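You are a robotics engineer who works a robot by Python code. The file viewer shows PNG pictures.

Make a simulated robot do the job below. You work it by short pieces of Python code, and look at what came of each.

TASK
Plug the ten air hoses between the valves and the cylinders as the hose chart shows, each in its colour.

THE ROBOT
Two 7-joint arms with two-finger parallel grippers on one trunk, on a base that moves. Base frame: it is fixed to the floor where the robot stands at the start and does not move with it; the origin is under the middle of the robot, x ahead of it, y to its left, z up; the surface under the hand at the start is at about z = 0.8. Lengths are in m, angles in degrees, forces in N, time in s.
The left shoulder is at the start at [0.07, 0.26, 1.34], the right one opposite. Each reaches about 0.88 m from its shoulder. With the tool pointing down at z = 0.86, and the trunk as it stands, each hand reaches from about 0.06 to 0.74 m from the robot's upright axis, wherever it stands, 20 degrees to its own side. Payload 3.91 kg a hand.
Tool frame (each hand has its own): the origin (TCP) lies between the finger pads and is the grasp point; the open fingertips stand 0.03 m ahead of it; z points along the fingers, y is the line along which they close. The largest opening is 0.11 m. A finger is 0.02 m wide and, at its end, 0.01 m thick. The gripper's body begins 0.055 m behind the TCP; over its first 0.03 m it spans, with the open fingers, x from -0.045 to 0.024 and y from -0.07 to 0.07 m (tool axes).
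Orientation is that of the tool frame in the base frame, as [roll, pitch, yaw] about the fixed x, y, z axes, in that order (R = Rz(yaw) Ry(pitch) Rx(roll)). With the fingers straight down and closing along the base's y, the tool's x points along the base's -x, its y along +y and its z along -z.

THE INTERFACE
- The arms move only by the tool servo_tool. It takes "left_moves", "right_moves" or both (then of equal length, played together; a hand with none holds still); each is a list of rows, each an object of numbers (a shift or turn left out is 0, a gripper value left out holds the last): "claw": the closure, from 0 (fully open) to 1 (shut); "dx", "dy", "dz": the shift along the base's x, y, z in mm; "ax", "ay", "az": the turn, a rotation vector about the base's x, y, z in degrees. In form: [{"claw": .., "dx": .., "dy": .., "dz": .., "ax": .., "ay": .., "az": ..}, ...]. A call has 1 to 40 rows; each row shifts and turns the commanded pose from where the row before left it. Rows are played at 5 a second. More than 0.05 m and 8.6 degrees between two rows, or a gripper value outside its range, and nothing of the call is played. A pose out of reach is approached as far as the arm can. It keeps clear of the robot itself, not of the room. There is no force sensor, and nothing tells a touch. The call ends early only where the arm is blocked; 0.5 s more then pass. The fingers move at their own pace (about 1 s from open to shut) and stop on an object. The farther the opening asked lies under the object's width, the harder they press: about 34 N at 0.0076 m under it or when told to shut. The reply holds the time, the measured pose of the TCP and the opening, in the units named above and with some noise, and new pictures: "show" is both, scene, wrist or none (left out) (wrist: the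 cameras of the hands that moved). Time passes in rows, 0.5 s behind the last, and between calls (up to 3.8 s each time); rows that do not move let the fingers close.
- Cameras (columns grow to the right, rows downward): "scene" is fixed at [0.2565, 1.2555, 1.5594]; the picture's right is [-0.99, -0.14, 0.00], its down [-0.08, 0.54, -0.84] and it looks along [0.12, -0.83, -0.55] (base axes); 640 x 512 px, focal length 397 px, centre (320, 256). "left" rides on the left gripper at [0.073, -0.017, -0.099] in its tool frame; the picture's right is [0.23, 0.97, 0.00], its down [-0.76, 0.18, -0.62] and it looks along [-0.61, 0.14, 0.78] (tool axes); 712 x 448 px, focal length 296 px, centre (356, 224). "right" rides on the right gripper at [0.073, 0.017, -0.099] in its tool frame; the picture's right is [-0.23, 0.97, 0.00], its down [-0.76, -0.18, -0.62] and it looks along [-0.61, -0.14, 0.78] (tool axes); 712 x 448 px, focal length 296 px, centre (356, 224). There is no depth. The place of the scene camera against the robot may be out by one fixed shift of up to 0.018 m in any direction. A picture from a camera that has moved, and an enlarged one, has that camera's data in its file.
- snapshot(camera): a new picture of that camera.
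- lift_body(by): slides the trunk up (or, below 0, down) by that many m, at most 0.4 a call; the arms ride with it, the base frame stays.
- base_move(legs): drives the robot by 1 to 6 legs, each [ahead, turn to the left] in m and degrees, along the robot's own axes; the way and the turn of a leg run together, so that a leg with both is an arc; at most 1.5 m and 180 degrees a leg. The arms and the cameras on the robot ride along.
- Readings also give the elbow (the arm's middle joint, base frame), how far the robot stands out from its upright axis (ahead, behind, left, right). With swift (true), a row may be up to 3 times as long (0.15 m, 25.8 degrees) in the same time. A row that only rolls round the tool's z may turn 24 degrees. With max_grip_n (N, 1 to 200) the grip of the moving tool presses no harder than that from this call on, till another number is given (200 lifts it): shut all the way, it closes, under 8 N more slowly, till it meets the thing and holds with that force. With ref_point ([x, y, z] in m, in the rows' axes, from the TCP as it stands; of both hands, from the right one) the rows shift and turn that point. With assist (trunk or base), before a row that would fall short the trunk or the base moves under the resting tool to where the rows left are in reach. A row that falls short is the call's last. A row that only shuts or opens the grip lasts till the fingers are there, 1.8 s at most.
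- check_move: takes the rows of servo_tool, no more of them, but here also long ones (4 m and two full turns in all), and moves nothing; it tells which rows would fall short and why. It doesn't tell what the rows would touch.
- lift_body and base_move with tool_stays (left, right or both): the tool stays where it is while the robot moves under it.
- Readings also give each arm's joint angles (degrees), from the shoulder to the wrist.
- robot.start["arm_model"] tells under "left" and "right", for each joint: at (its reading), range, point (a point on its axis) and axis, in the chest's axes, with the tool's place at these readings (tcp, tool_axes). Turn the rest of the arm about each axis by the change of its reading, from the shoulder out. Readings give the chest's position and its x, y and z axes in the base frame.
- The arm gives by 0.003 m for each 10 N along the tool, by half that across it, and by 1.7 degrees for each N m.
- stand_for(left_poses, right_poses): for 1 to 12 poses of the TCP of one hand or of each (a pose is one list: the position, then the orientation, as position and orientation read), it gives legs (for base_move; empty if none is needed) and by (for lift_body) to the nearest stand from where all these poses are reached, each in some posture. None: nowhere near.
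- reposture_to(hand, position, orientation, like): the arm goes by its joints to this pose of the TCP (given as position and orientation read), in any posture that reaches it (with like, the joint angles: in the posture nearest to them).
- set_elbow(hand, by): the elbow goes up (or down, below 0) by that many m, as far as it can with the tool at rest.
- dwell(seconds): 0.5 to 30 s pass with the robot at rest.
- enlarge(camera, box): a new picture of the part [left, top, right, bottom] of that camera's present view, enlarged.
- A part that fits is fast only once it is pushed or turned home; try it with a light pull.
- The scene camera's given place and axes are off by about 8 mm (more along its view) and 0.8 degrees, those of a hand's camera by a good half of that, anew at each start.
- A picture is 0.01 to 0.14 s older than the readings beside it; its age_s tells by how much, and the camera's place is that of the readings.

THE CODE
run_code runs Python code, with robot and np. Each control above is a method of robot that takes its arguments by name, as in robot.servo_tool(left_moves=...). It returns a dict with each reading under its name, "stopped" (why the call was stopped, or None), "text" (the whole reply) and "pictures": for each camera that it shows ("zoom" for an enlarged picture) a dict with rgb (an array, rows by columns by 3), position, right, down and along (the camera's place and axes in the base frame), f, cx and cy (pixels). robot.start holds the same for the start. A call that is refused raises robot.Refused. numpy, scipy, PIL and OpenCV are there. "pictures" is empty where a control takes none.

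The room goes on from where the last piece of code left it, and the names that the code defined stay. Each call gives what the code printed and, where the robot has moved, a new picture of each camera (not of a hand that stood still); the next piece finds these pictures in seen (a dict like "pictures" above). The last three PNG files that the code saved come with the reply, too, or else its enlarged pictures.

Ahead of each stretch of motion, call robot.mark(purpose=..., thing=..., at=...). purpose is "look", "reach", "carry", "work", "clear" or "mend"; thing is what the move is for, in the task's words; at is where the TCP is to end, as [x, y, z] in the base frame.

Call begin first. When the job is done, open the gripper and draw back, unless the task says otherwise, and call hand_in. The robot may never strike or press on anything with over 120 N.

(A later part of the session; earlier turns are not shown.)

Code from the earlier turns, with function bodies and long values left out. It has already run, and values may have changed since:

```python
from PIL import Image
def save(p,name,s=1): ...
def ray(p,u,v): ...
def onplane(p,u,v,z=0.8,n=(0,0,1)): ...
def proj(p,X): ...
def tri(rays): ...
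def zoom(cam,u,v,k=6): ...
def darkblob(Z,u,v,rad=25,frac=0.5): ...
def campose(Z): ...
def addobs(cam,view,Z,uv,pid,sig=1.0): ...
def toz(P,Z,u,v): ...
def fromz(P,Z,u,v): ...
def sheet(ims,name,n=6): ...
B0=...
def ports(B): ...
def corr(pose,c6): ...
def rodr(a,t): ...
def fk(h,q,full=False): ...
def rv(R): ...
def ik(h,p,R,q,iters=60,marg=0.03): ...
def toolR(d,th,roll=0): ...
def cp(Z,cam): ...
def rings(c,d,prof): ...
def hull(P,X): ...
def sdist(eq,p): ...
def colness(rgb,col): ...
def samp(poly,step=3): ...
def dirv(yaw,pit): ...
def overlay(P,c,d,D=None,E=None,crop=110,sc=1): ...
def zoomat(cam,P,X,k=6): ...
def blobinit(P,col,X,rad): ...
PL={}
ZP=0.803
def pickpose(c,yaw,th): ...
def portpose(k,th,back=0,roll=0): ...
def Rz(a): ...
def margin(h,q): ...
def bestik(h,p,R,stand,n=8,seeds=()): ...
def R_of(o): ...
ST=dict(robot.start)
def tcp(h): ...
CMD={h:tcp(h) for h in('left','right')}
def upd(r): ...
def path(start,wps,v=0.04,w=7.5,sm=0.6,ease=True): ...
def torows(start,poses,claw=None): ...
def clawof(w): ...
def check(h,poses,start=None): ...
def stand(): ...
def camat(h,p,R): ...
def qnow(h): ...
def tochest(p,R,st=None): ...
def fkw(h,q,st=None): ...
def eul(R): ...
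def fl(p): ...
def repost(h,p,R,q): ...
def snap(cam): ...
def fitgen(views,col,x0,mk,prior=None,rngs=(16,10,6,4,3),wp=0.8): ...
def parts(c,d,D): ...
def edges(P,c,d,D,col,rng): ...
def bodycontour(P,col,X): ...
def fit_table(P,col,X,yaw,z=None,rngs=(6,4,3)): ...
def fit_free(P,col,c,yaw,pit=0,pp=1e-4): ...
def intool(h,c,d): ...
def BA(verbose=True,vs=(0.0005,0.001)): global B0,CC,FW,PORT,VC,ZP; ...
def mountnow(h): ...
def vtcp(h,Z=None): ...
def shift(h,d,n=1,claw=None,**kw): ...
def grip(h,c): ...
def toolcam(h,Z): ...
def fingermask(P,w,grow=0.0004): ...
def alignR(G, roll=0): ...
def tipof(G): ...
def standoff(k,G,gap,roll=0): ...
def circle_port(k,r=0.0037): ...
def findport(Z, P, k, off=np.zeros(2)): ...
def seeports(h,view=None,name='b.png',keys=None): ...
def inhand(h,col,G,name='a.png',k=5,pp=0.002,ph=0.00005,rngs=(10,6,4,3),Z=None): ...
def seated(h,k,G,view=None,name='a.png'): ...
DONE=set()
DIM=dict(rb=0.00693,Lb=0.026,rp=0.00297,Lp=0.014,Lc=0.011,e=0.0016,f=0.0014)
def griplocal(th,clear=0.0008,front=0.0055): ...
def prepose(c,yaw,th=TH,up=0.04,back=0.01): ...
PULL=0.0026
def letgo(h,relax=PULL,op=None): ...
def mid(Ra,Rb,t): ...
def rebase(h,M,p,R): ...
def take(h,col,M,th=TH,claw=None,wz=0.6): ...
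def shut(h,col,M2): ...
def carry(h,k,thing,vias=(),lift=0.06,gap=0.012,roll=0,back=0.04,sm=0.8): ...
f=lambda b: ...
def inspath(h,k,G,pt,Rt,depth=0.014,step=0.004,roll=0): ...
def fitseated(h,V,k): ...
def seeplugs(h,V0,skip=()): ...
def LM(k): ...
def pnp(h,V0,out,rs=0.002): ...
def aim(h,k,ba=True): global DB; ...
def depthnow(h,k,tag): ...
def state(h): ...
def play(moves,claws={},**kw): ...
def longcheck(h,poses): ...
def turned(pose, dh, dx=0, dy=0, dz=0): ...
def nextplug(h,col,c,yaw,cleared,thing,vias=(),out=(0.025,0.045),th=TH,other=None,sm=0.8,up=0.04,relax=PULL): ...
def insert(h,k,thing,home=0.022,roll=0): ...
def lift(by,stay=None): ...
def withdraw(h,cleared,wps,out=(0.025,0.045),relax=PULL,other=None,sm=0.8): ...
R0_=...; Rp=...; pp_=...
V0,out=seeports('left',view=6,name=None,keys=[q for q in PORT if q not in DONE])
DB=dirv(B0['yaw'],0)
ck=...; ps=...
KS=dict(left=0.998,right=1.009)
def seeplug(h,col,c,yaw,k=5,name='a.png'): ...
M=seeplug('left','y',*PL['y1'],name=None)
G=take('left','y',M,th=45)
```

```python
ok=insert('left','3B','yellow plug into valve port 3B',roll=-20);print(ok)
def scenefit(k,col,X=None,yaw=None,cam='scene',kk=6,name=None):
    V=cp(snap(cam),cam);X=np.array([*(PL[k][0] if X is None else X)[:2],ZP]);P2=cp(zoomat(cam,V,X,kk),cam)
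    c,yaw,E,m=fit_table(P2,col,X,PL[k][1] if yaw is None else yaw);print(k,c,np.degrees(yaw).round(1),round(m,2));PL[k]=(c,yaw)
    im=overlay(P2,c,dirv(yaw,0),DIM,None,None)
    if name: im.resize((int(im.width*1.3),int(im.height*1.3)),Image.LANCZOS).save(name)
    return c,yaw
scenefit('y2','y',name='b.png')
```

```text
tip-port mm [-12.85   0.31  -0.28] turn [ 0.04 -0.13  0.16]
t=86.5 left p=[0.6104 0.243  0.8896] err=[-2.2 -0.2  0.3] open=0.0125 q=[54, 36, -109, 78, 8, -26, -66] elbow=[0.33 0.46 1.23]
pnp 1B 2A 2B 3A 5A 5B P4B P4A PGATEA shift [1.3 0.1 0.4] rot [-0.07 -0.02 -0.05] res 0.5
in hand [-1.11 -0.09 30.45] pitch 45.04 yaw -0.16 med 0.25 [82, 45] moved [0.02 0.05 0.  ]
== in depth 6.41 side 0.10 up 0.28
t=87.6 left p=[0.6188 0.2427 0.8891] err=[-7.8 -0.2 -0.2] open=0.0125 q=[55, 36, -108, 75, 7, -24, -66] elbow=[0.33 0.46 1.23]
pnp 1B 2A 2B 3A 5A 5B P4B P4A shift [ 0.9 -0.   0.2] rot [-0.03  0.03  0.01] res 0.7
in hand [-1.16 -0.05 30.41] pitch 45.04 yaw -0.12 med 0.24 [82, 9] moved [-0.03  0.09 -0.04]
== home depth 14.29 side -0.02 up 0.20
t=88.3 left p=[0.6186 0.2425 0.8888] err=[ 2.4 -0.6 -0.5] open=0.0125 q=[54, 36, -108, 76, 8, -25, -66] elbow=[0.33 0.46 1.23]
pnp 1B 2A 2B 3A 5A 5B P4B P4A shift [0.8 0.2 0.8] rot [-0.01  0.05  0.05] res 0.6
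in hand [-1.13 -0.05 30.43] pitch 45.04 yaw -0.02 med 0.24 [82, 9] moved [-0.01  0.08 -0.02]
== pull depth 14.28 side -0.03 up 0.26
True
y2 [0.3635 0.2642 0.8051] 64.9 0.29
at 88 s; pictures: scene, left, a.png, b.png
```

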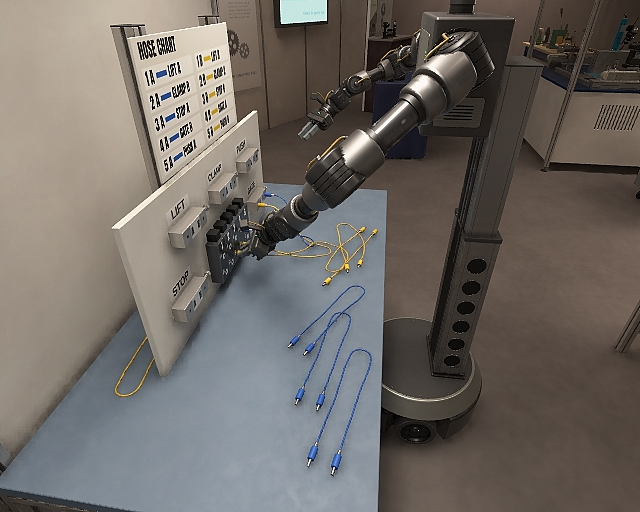

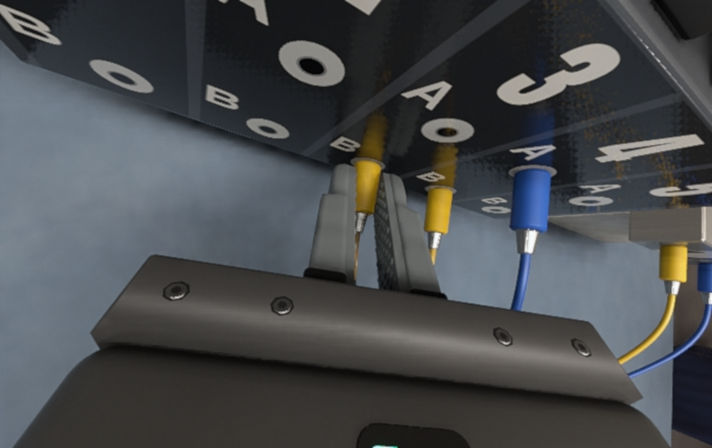

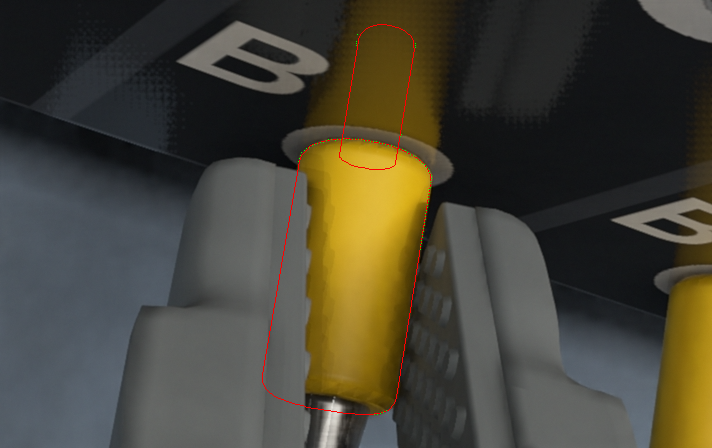

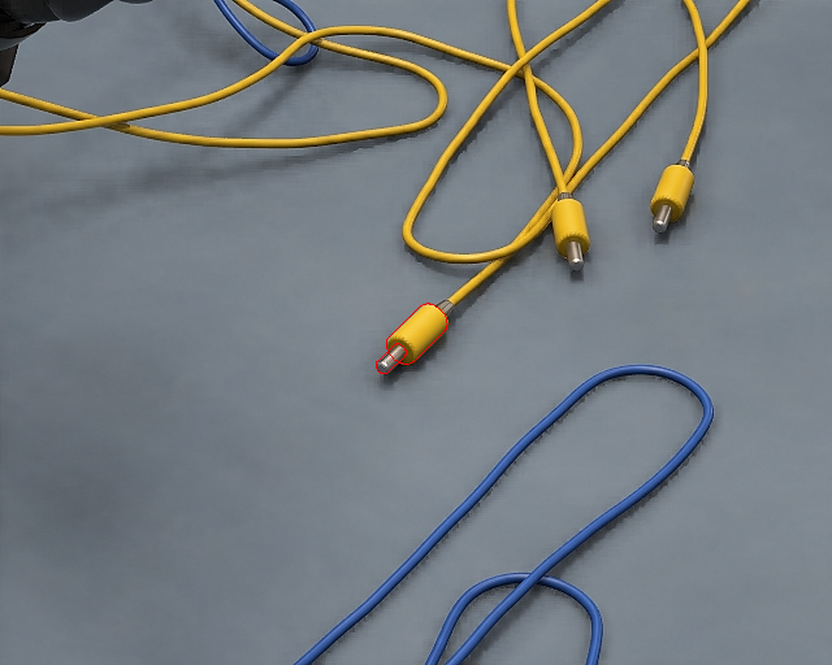

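```python
for up,via,t_ in[(0.035,(0.44,0.27,0.91),0.55),(0.03,(0.42,0.27,0.90),0.5),(0.025,(0.40,0.27,0.89),0.55)]:
    M=nextplug('left','y',*PL['y2'],'yellow plug in valve port 3B','yellow air hose, second plug (for STOP B)',[(via,t_)],th=45,up=up)
    if M is not None or ST['left_opening']>0.02: break
```

```text
15 every row is in reach
t=92.6 left p=[0.3495 0.2355 0.8627] err=[-0.9 -0.7 -0. ] open=0.0323 q=[33, 25, -103, 97, 28, -113, -53] elbow=[0.26 0.39 1.12]
plug [0.3623 0.2654 0.8051] free-plane z 0.2 yaw 64.8 med 0.10 [177, 85] vtcp-reading [-1.4  0.9  0. ]
at 93 s; pictures: scene, left, a.png
```

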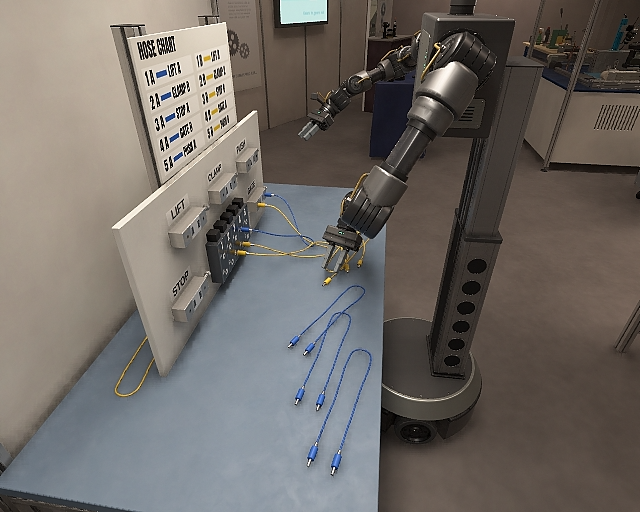

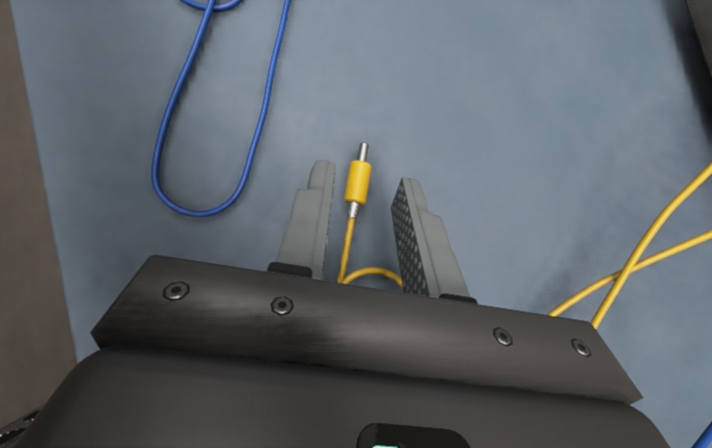

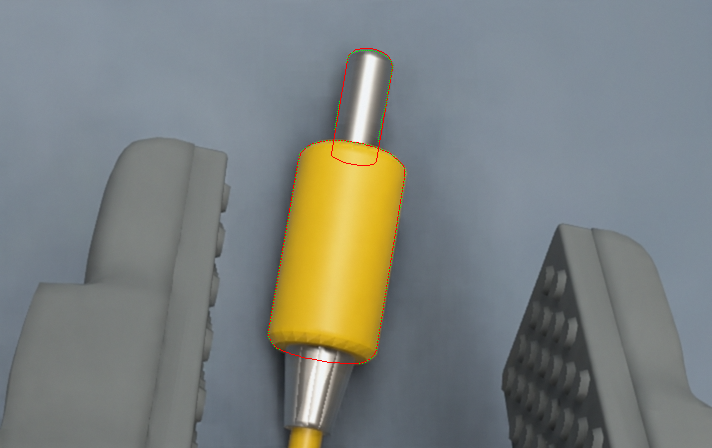

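```python
G=take('left','y',M,th=45)
if G is not None and carry('left','STOPB','yellow air hose plug to STOP B',[((0.45,0.40,0.855),0.35),((0.51,0.47,0.915),0.85)],lift=0.015): aim('left','STOPB')
```

```text
t=94.1 left p=[0.3556 0.2454 0.8287] err=[-0.1 -0.9  0.9] open=0.0323 q=[29, 24, -100, 90, 28, -106, -54] elbow=[0.24 0.39 1.11]
plug [0.3623 0.265  0.8047] free-plane z 0.3 yaw 64.8 med 0.08 [197, 105] vtcp-reading [-1.1  0.2 -1.1]
grip error along 0.0 side -1.1 up -0.2 yaw -0.0
None t=94.8 left p=[0.3557 0.2454 0.8286] err=[ 0.  -0.9  0.8] open=0.0124 q=[29, 24, -100, 90, 28, -106, -54] elbow=[0.24 0.39 1.11]
in hand [-1.47 -0.1  30.79] pitch 44.98 yaw -0.57 med 0.26 [86, 121] moved [-0.15  0.99 -0.16]
16 every row is in reach
t=99.1 left p=[0.597  0.4843 0.9413] err=[-0.3  0.1  0.4] open=0.0124 q=[53, 59, -96, 79, -3, -19, -87] elbow=[0.24 0.57 1.28]
in hand [-1.46 -0.16 30.8 ] pitch 44.87 yaw -0.60 med 0.22 [87, 95] moved [-0.14  0.93 -0.16]
pnp 1A 1B 2A 2B STOPA STOPB P3B shift [-0.   0.1  0.2] rot [ 0.03  0.01 -0.06] res 0.3
tip-port mm [-13.17  -0.02  -0.18] axis err deg [-0.   -0.05  0.12] target seen True
at 99 s; pictures: scene, left, c.png, a.png, b.png
```

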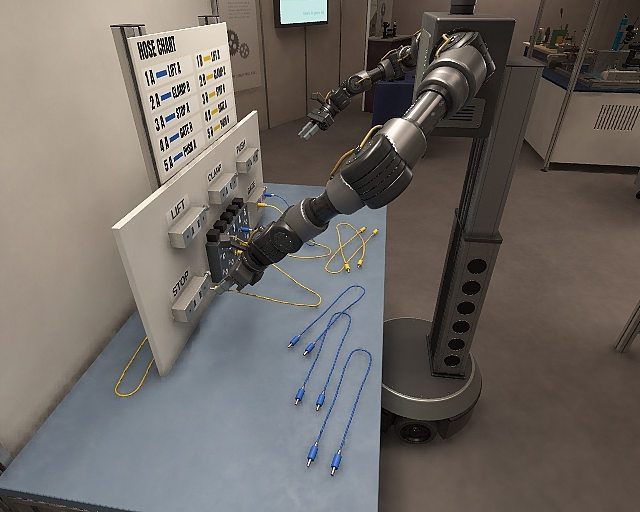

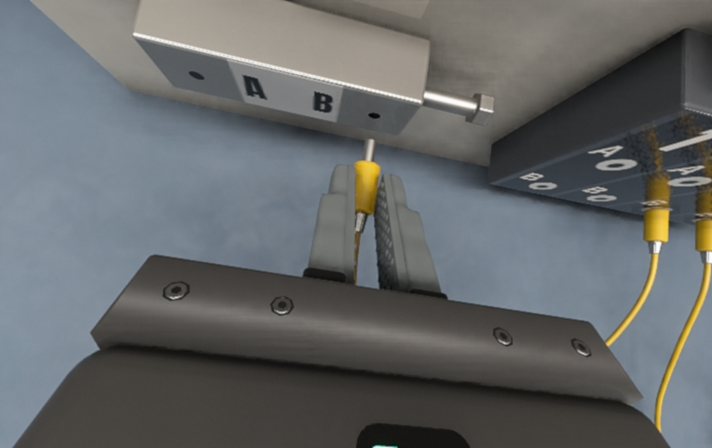

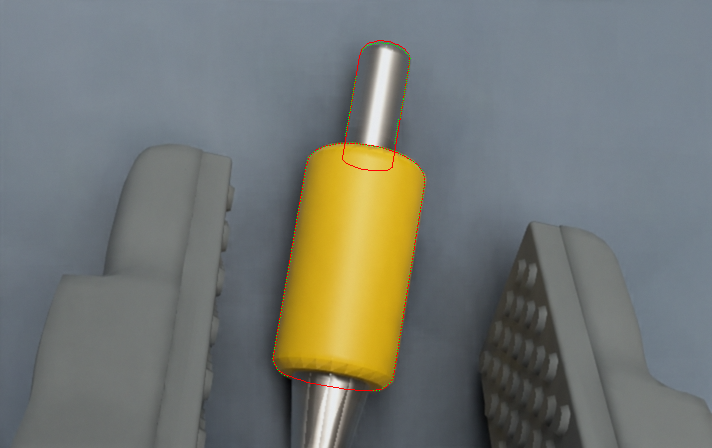

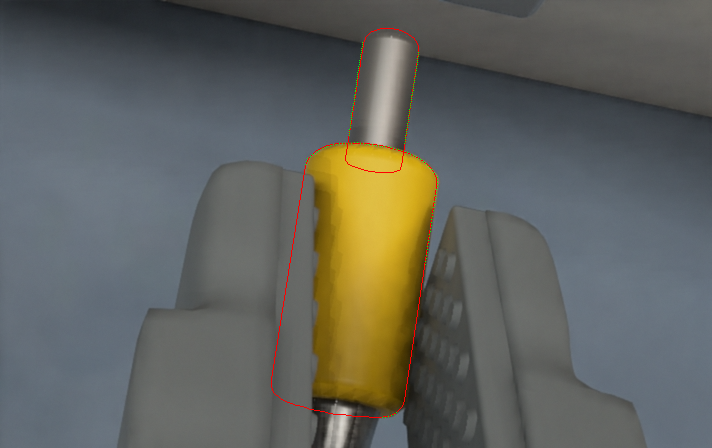

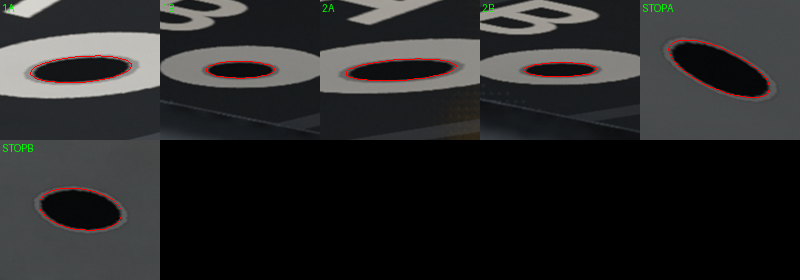

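```python
ok=insert('left','STOPB','yellow plug into STOP B');print(ok)
scenefit('y5','y');scenefit('y6','y');scenefit('y4','y');scenefit('y3','y')
save(zoom('scene',335,262,5),'b.png',1.5)
```

```text
tip-port mm [-13.17  -0.02  -0.18] turn [-0.1  -0.04  0.12]
t=100.6 left p=[0.6179 0.4837 0.9418] err=[-0.6 -0.3  0.7] open=0.0124 q=[55, 56, -97, 75, -4, -17, -86] elbow=[0.26 0.55 1.28]
pnp 1A 1B 2A 2B STOPA P3B shift [ 0.7 -0.9  0.4] rot [-0.04 -0.02  0.01] res 0.4
in hand [-1.45 -0.15 30.79] pitch 44.92 yaw -0.31 med 0.28 [88, 65] moved [ 0.01  0.01 -0.  ]
== in depth 7.45 side -0.09 up 0.41
t=101.8 left p=[0.6247 0.4835 0.9412] err=[-7.8 -0.2  0.1] open=0.0124 q=[56, 55, -97, 72, -6, -16, -86] elbow=[0.27 0.55 1.28]
pnp 1A 2A STOPA P3B shift [1.5 0.2 0.6] rot [ 0.   -0.03 -0.03] res 0.2
in hand [-1.5  -0.07 30.76] pitch 44.86 yaw -0.02 med 0.25 [84, 0] moved [-0.04  0.09 -0.04]
== home depth 14.20 side -0.13 up 0.25
t=102.4 left p=[0.6244 0.4833 0.9408] err=[ 2.3 -0.6 -0.3] open=0.0124 q=[55, 55, -97, 74, -4, -17, -86] elbow=[0.26 0.55 1.28]
pnp 1A 1B 2A 2B STOPA shift [0.8 1.1 1.1] rot [ 0.04 -0.04  0.06] res 0.8
in hand [-1.47 -0.08 30.78] pitch 44.87 yaw -0.03 med 0.24 [84, 2] moved [-0.01  0.09 -0.02]
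== pull depth 14.20 side -0.12 up 0.31
True
y5 [ 0.2686 -0.0727  0.8051] -119.3 0.24
y6 [ 0.2214 -0.0619  0.8051] -112.9 0.22
y4 [0.2675 0.1514 0.8051] 80.3 0.22
y3 [0.3079 0.1813 0.8051] 106.5 0.24
at 102 s; pictures: scene, left, a.png, b.png
```

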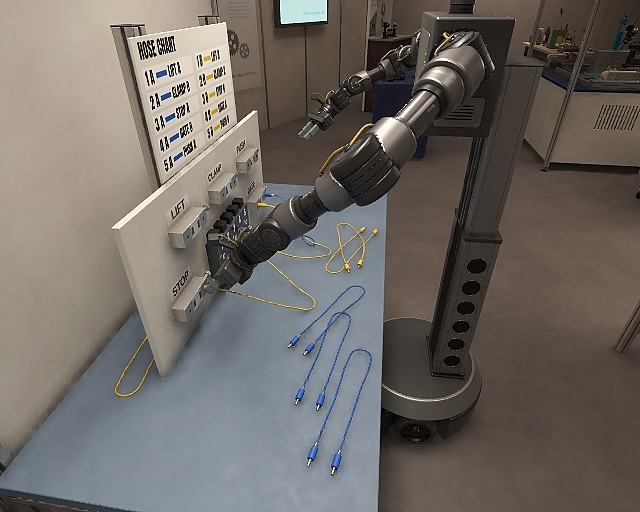

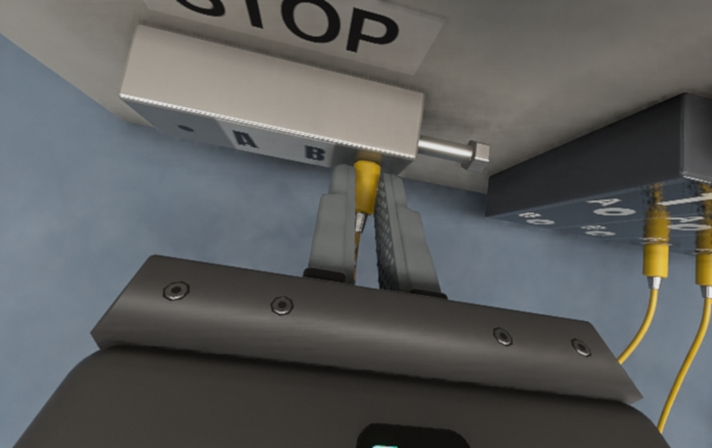

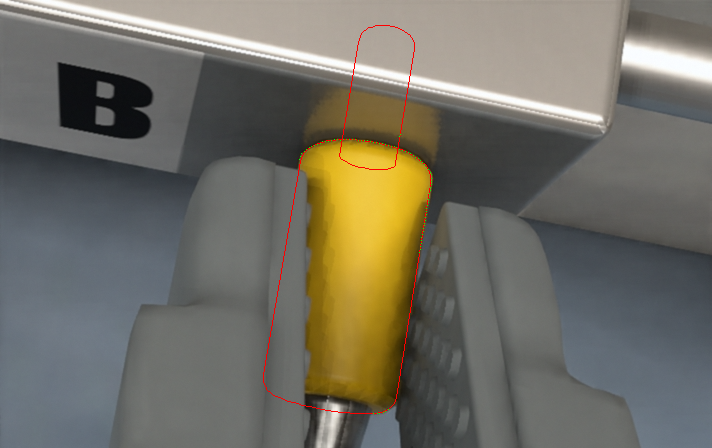

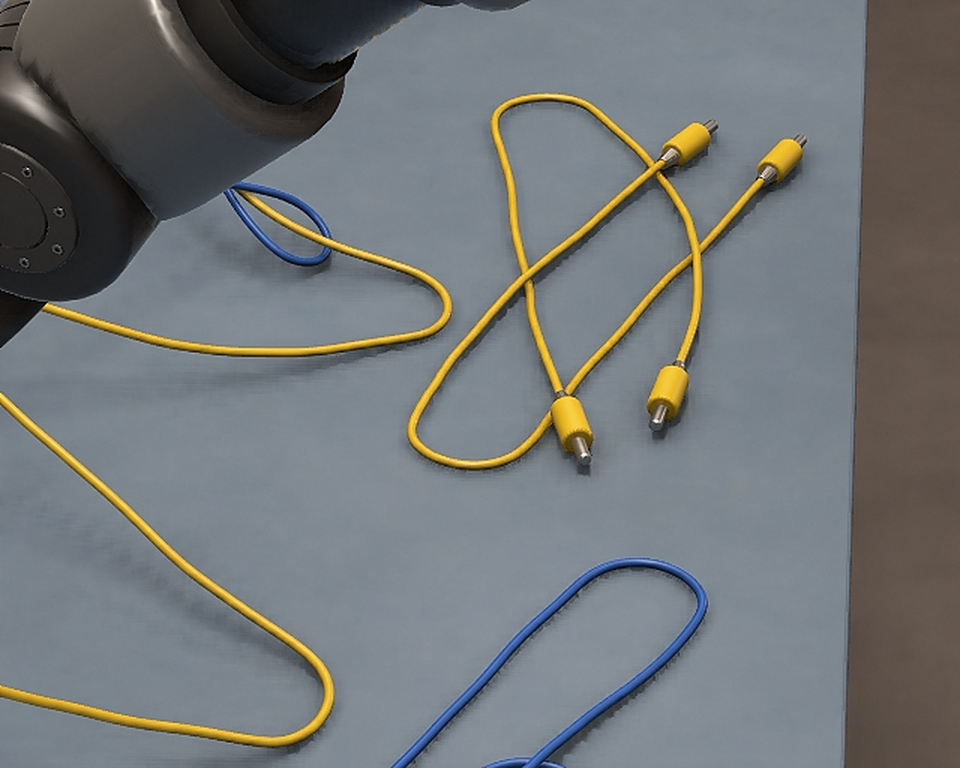

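```python
for vias in [[((0.47,0.30,1.0),0.35),((0.34,0.05,0.95),0.8)],[((0.48,0.28,0.99),0.25),((0.36,0.02,0.94),0.7)]]:
    M=nextplug('left','y',*PL['y5'],'yellow plug in STOP B','yellow air hose, first plug (for valve 2B)',vias,th=50)
    if M is not None or ST['left_opening']>0.02: break
```

```text
23 every row is in reach
t=108.1 left p=[ 0.2836 -0.044   0.8683] err=[-0.7  0.6  1.9] open=0.0317 q=[53, 13, -116, 85, -22, 8, -147] elbow=[0.36 0.32 1.19]
plug [ 0.2668 -0.073   0.8045] free-plane z 1.2 yaw -119.4 med 0.15 [171, 71] vtcp-reading [-1.  -1.5 -2.7]
at 108 s; pictures: scene, left, a.png
```

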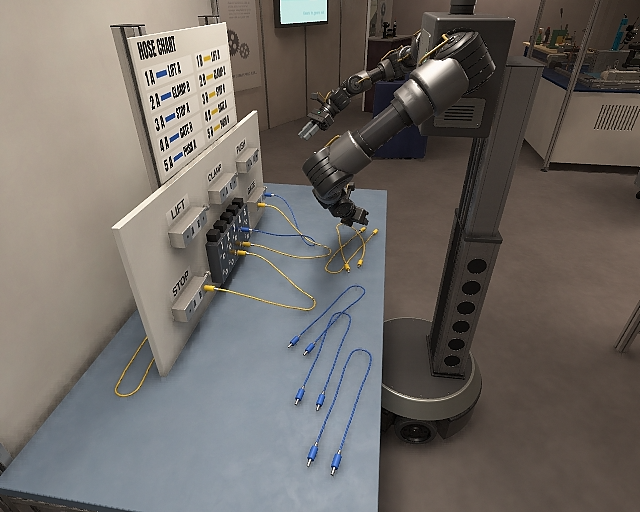

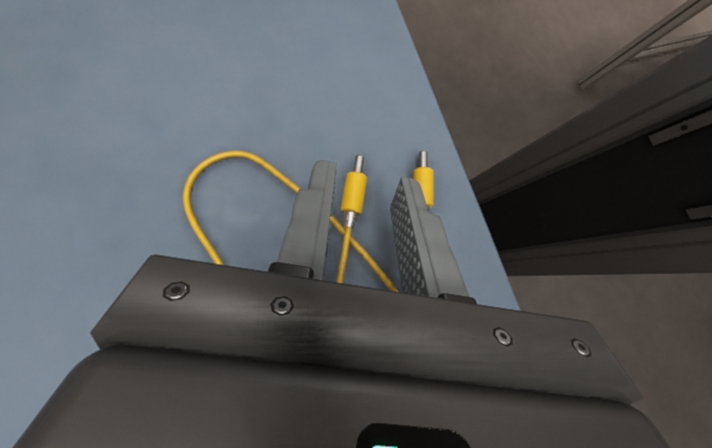

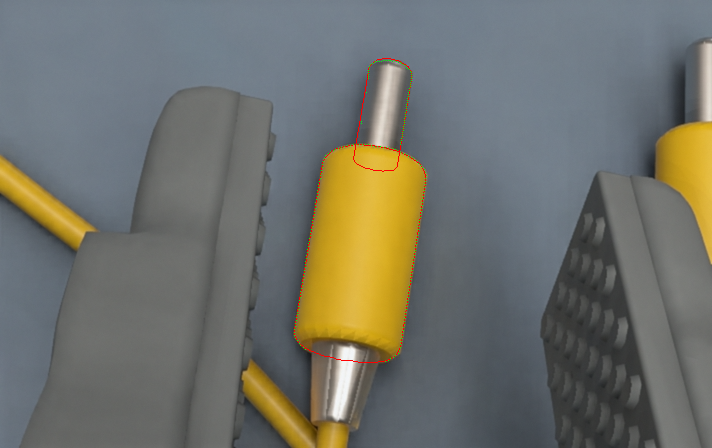

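```python
V=cp(snap('left'),'left');Z=zoomat('left',V,np.array([*PL['y5'][0][:2],ZP])+dirv(PL['y5'][1],0)*0.005,5);P=cp(Z,'left')
d=dirv(M['yaw'],0);l=np.cross([0,0,1.],d)
for uv in[(305,440),(250,372),(85,243),(0,172)]:
    X=onplane(P,*uv,M['c'][2]-0.005)-M['c'];print(uv,'s %.1f l %.1f'%(X@d*1000,X@l*1000))
for th in(50,):
    g,dl=griplocal(th);print('corner s',(np.array([-0.01,0,0.0305])-g)@dl*1000)
```

```text
(305, 440) s -24.6 l 2.9
(250, 372) s -17.0 l 11.4
(85, 243) s -4.2 l 35.4
(0, 172) s 3.0 l 47.9
corner s -5.1629159108248315
at 108 s; pictures: 553_zoom.png
```

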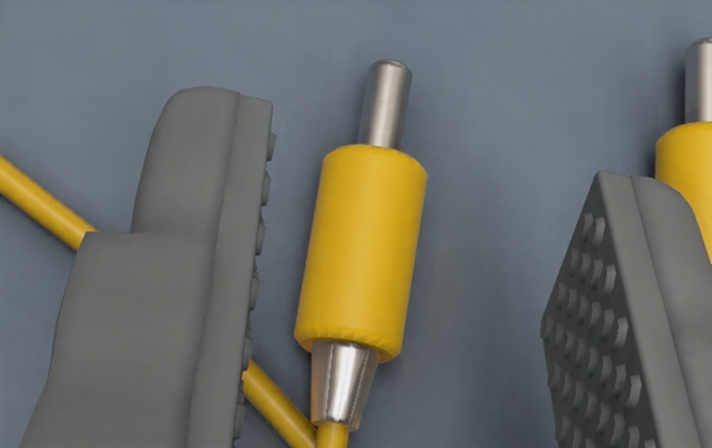

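```python
G=take('left','y',M,th=50,claw=clawof(0.023))
if G is not None and carry('left','2B','yellow air hose plug to valve port 2B',[((0.37,0.04,0.95),0.35),((0.47,0.24,0.95),0.85)],lift=0.07,roll=-10): aim('left','2B')
```

```text
t=109.4 left p=[ 0.2777 -0.0537  0.8269] err=[-1.7 -0.8  0.4] open=0.0227 q=[49, 10, -117, 76, -20, 12, -150] elbow=[0.34 0.3  1.16]
plug [ 0.268  -0.0721  0.8059] free-plane z 1.6 yaw -119.3 med 0.17 [196, 97] vtcp-reading [0.8 1.  0.3]
grip error along -0.1 side -0.2 up -0.1 yaw 0.0
None t=110.2 left p=[ 0.2786 -0.0531  0.8267] err=[-0.8 -0.2  0.2] open=0.0125 q=[49, 10, -117, 76, -20, 12, -150] elbow=[0.34 0.3  1.16]
in hand [-1.84  0.12 31.09] pitch 50.36 yaw -0.09 med 0.18 [82, 104] moved [0.43 0.37 0.52]
24 every row is in reach
t=115.4 left p=[0.59   0.2916 0.8891] err=[-0.8 -0.3 -0.1] open=0.0125 q=[40, 42, -88, 82, 11, -32, -92] elbow=[0.26 0.49 1.19]
in hand [-1.82  0.18 31.11] pitch 50.15 yaw 0.37 med 0.28 [80, 122] moved [0.45 0.42 0.53]
pnp 1B 2A 2B 3A 5A 5B P4A P3B P4B shift [ 0.7 -0.  -0.5] rot [ 0.03 -0.03  0.  ] res 0.4
tip-port mm [-13.26  -0.24   0.37] axis err deg [-0.   -0.12  0.64] target seen True
at 115 s; pictures: scene, left, c.png, a.png, b.png
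```

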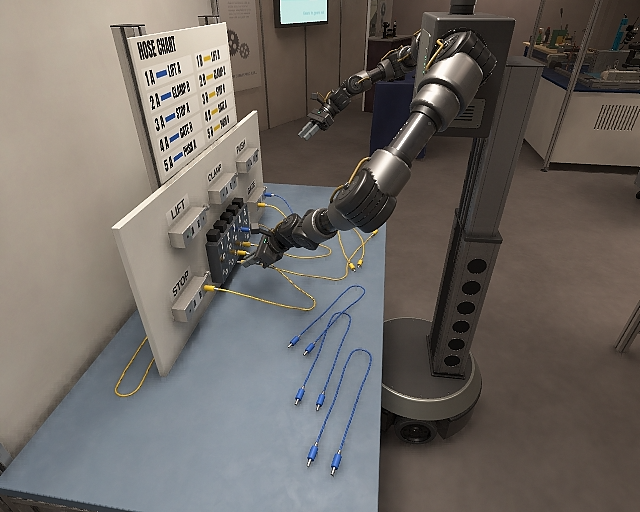

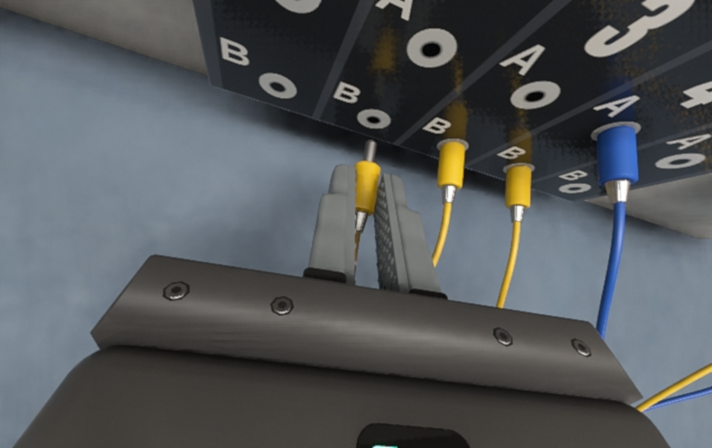

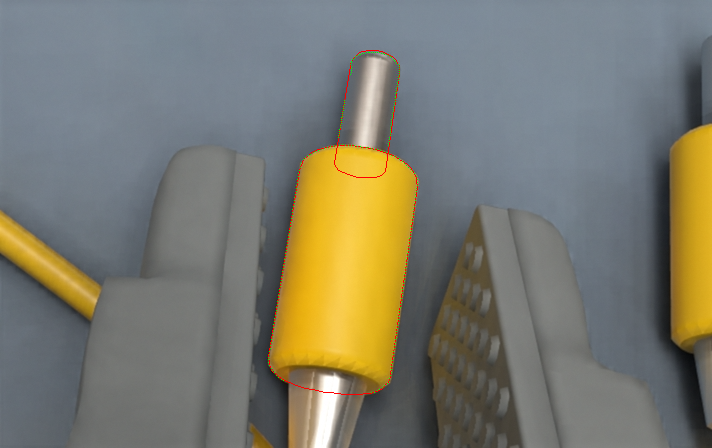

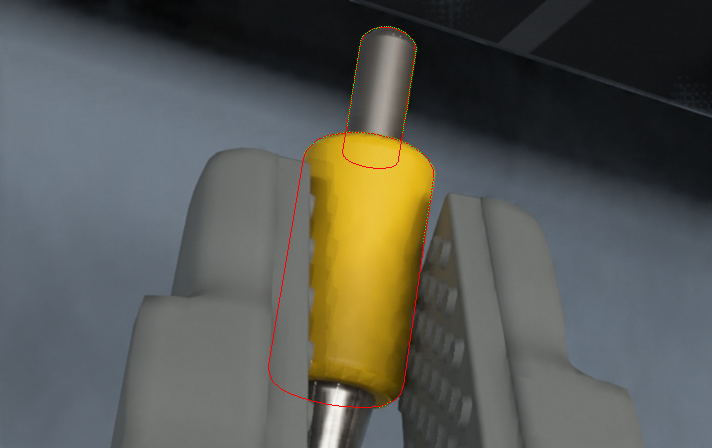

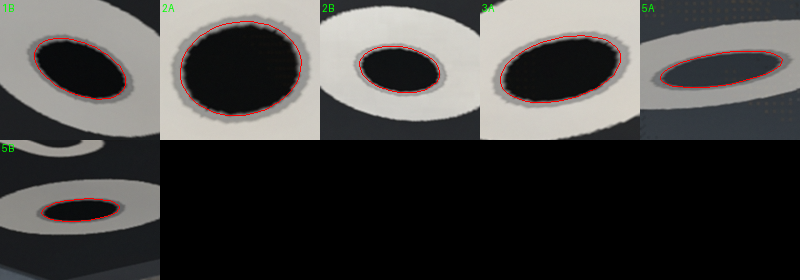

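```python
ok=insert('left','2B','yellow plug into valve port 2B',roll=-10);print(ok)
scenefit('b5','b');scenefit('b6','b')
save(zoom('scene',335,290,3.2),'b.png',1.5)
```

```text
tip-port mm [-13.26  -0.24   0.37] turn [-0.01 -0.12  0.64]
t=116.6 left p=[0.6089 0.2906 0.8885] err=[-3.1 -0.8 -0.2] open=0.0125 q=[40, 40, -87, 78, 9, -30, -91] elbow=[0.28 0.48 1.19]
pnp 1A 1B 2A 3A 5A 5B P4A P3B P4B shift [1.2 0.9 0.5] rot [-0.04  0.02 -0.04] res 0.5
in hand [-1.81  0.22 31.11] pitch 50.13 yaw 0.18 med 0.26 [79, 75] moved [ 0.01  0.04 -0.  ]
== in depth 5.11 side 0.07 up 0.04
t=117.9 left p=[0.6181 0.2893 0.8896] err=[-7.9 -1.8  0.9] open=0.0125 q=[41, 39, -86, 76, 7, -29, -90] elbow=[0.28 0.47 1.19]
pnp 1A 1B 2A 3A 5A 5B P4A P3B P4B shift [ 0.3 -0.9  0. ] rot [ 0.03 -0.01  0.03] res 0.4
in hand [-1.86  0.19 31.05] pitch 50.14 yaw 0.03 med 0.25 [79, 0] moved [-0.04  0.01 -0.06]
== home depth 14.39 side 0.04 up -0.18
t=118.5 left p=[0.6179 0.2892 0.8893] err=[ 2.3 -2.2  0.6] open=0.0125 q=[41, 40, -86, 77, 8, -30, -91] elbow=[0.28 0.48 1.19]
pnp 1A 1B 2A 3A 5A 5B P4A P3B P4B shift [0.3 0.2 1.2] rot [-0.04  0.03  0.07] res 0.5
in hand [-1.84  0.19 31.07] pitch 50.14 yaw 0.03 med 0.27 [79, 0] moved [-0.03  0.01 -0.04]
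== pull depth 14.38 side 0.07 up -0.10
True
b5 [0.4182 0.5278 0.8051] 64.4 0.24
b6 [0.3756 0.5482 0.8051] 65.7 0.27
at 118 s; pictures: scene, left, a.png, b.png
```

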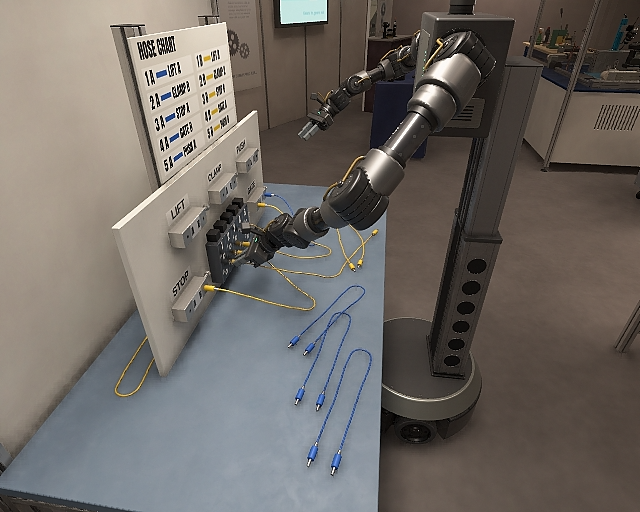

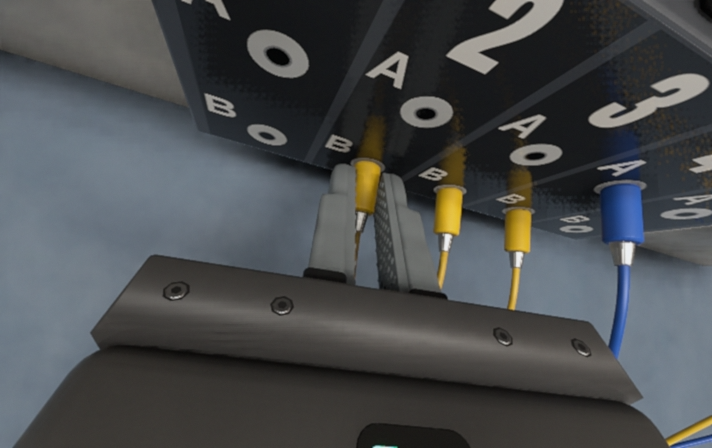

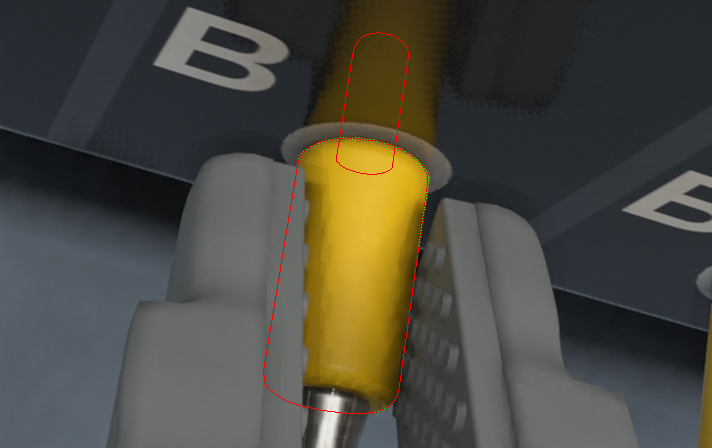

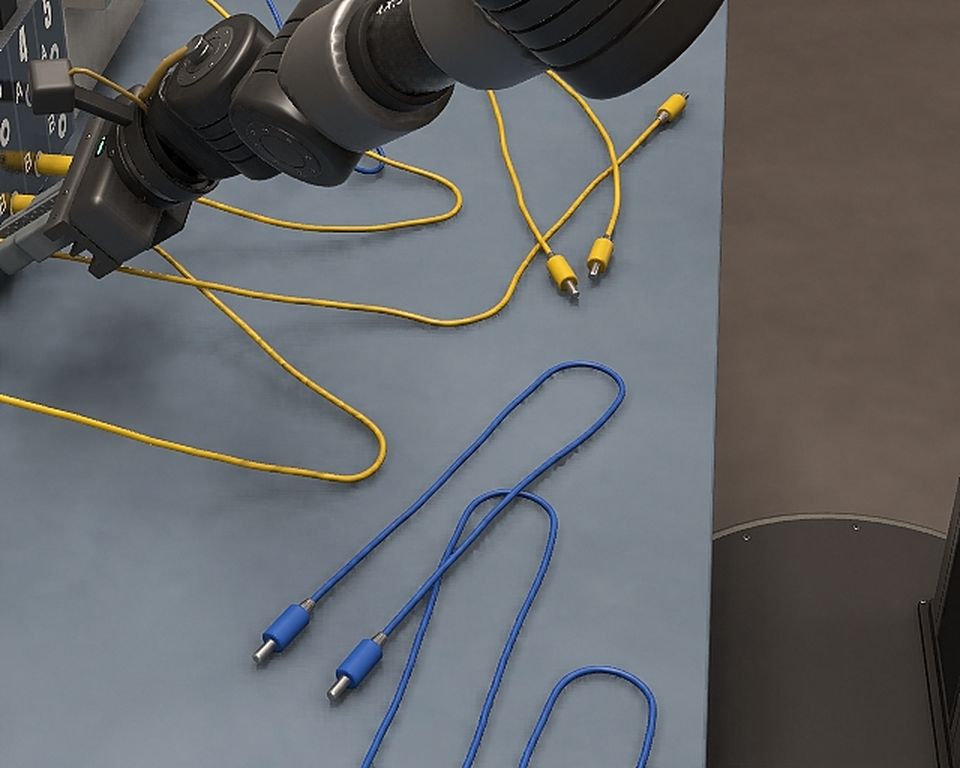

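```python
for vias in [[((0.48,0.42,0.95),0.5)],[((0.48,0.44,0.95),0.35)]]:
    M=nextplug('left','b',*PL['b5'],'yellow plug in valve port 2B','blue air hose, first plug (for valve 3A)',vias,th=50)
    if M is not None or ST['left_opening']>0.02: break
```

```text
14 every row is in reach
t=122.5 left p=[0.4031 0.4979 0.8672] err=[-1.3 -1.   0.8] open=0.0325 q=[19, 49, -78, 91, 37, -82, -80] elbow=[0.16 0.53 1.17]
plug [0.4176 0.5291 0.8047] free-plane z 1.0 yaw 64.4 med 0.23 [171, 67] vtcp-reading [-1.1  0.4 -1.9]
at 123 s; pictures: scene, left, a.png
```

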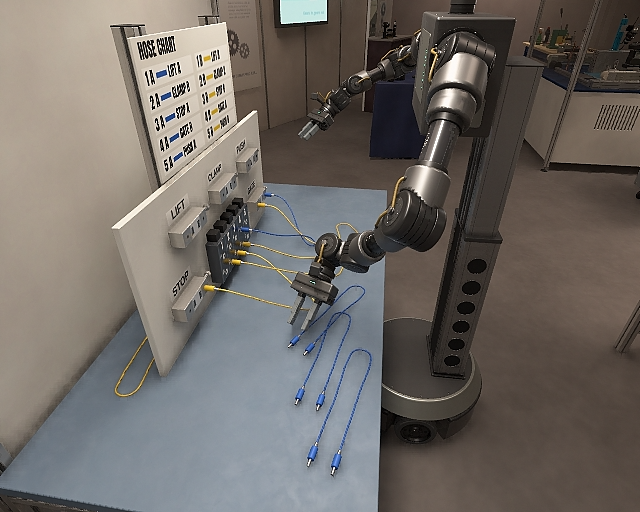

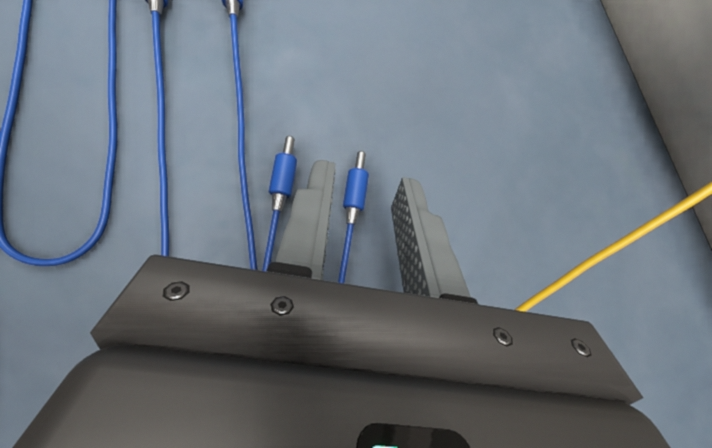

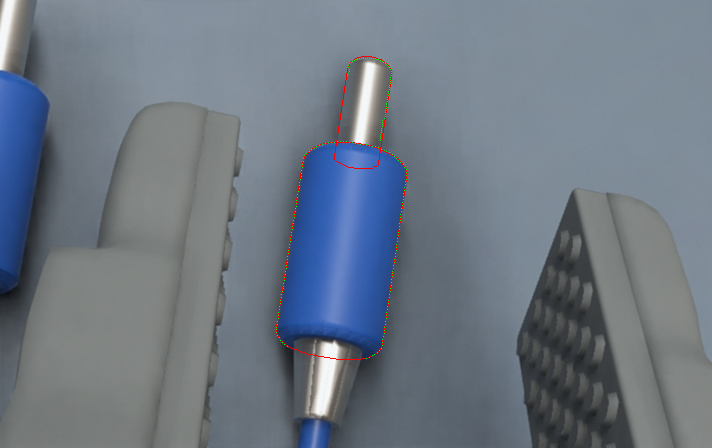

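```python
G=take('left','b',M,th=50)
if G is not None and carry('left','3A','blue air hose plug to valve port 3A',[((0.49,0.36,0.965),0.65)],lift=0.06,roll=-10): aim('left','3A')
```

```text
t=123.8 left p=[0.4097 0.5097 0.8279] err=[-0.7 -0.   0.8] open=0.0325 q=[16, 45, -72, 80, 32, -75, -78] elbow=[0.16 0.5  1.15]
plug [0.4165 0.5284 0.8045] free-plane z 1.0 yaw 64.4 med 0.09 [197, 99] vtcp-reading [-1.8 -1.3 -2.5]
grip error along -0.4 side -1.0 up 0.3 yaw 0.2
None t=124.6 left p=[0.4097 0.5094 0.8278] err=[-0.7 -0.3  0.7] open=0.0122 q=[16, 44, -72, 80, 32, -75, -78] elbow=[0.16 0.51 1.15]
in hand [-1.93  0.26 30.27] pitch 50.23 yaw 0.16 med 0.23 [72, 108] moved [0.14 1.24 0.17]
16 every row is in reach
t=128.1 left p=[0.5908 0.2392 0.9432] err=[ 0.5 -0.7 -0.6] open=0.0122 q=[48, 42, -95, 94, 8, -45, -85] elbow=[0.3  0.49 1.22]
in hand [-1.88  0.22 30.3 ] pitch 50.04 yaw -0.10 med 0.15 [75, 123] moved [0.19 1.2  0.2 ]
pnp 1A 1B 2A 3A 5A 5B P4A P3B PGATEA P4B P2B shift [ 0.6 -0.7  0. ] rot [-0.02  0.02  0.02] res 0.4
tip-port mm [-13.68   0.64  -0.64] axis err deg [-0.   -0.22 -0.21] target seen True
at 128 s; pictures: scene, left, c.png, a.png, b.png
```

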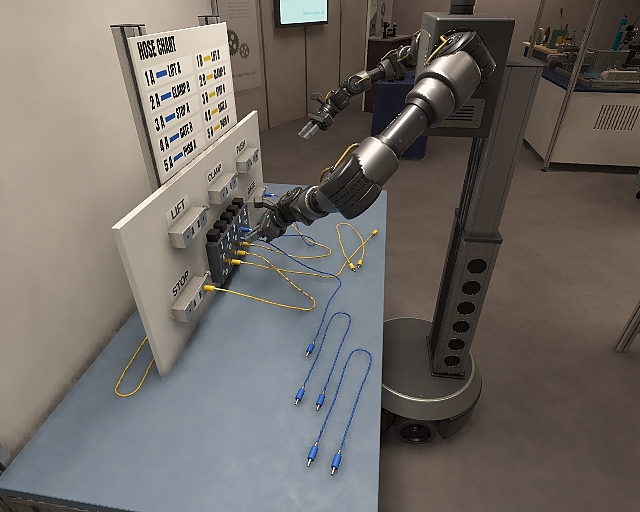

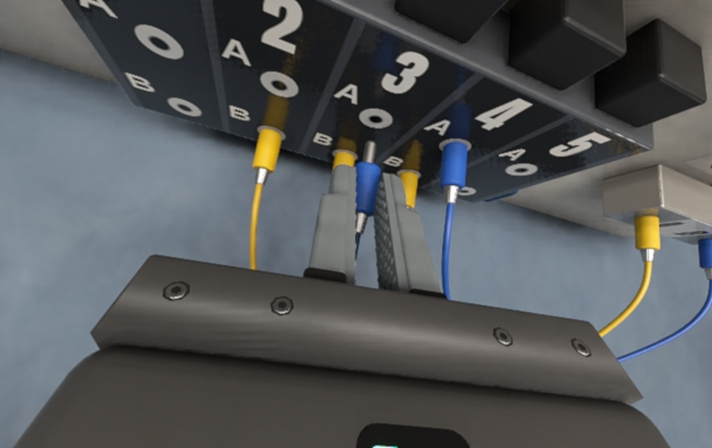

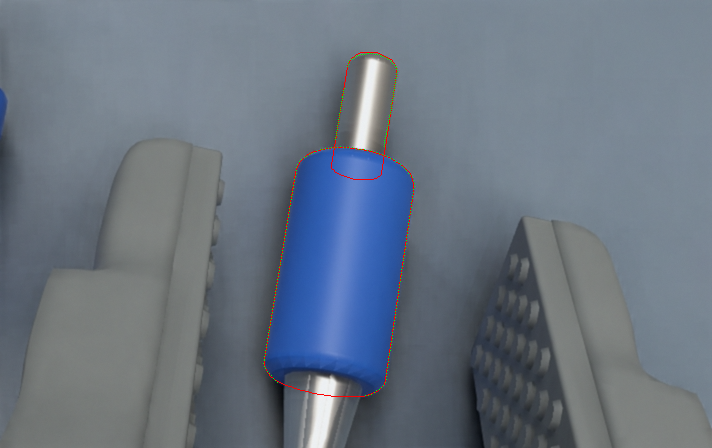

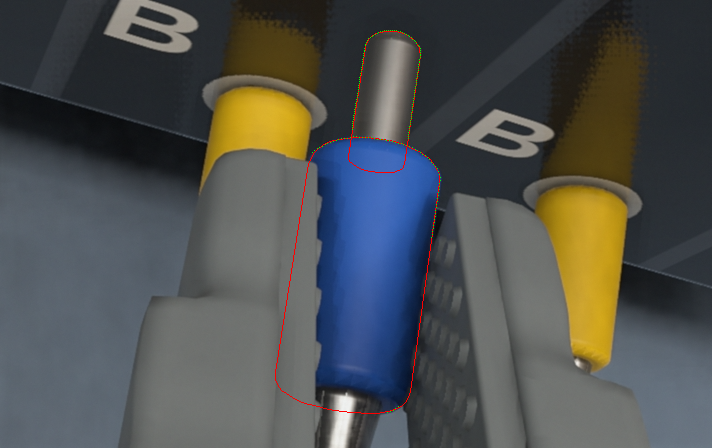

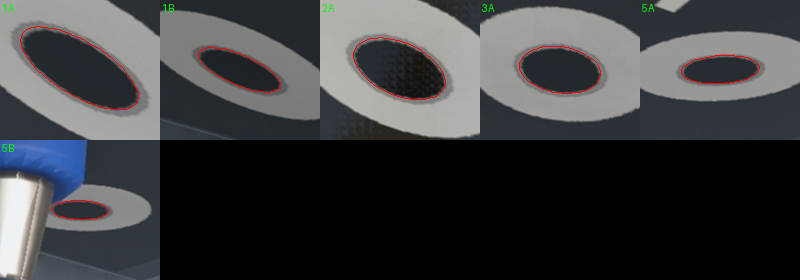

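```python
ok=insert('left','3A','blue plug into valve port 3A',roll=-10);print(ok)
scenefit('b6','b',name='b.png')
```

```text
tip-port mm [-13.68   0.64  -0.64] turn [-0.02 -0.22 -0.21]
t=129.6 left p=[0.6105 0.2388 0.9454] err=[-1.4 -0.4  1.1] open=0.0122 q=[50, 40, -94, 90, 5, -42, -84] elbow=[0.3  0.48 1.22]
pnp 1A 1B 2A 5A P4A PGATEA P2B shift [0.6 0.4 0.8] rot [-0.05 -0.05  0.04] res 0.5
in hand [-1.9   0.2  30.27] pitch 50.04 yaw -0.15 med 0.23 [75, 49] moved [-0.02 -0.02 -0.03]
== in depth 7.34 side 0.06 up 0.23
t=130.8 left p=[0.6182 0.2385 0.9444] err=[-7.7 -0.4  0.1] open=0.0122 q=[50, 39, -93, 88, 3, -41, -83] elbow=[0.31 0.47 1.22]
pnp 1A 1B 2A 5A P4A P2B shift [0.8 0.5 0.4] rot [0.03 0.02 0.08] res 0.5
in hand [-1.96  0.03 30.22] pitch 50.07 yaw 0.02 med 0.24 [78, 13] moved [-0.07 -0.2  -0.08]
== home depth 14.22 side -0.08 up 0.08
t=131.6 left p=[0.618  0.2385 0.944 ] err=[ 2.5 -0.7 -0.3] open=0.0123 q=[50, 40, -93, 89, 5, -42, -84] elbow=[0.31 0.48 1.22]
pnp 1A 1B 2A 5A P4A P2B shift [-0.2  0.2 -0.2] rot [ 0.03 -0.01  0.07] res 0.4
in hand [-1.94  0.07 30.23] pitch 50.08 yaw -0.02 med 0.25 [78, 16] moved [-0.06 -0.15 -0.06]
== pull depth 14.21 side -0.02 up 0.11
True
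b6 [0.3734 0.5486 0.805 ] 80.2 0.26
at 132 s; pictures: scene, left, a.png, b.png
```

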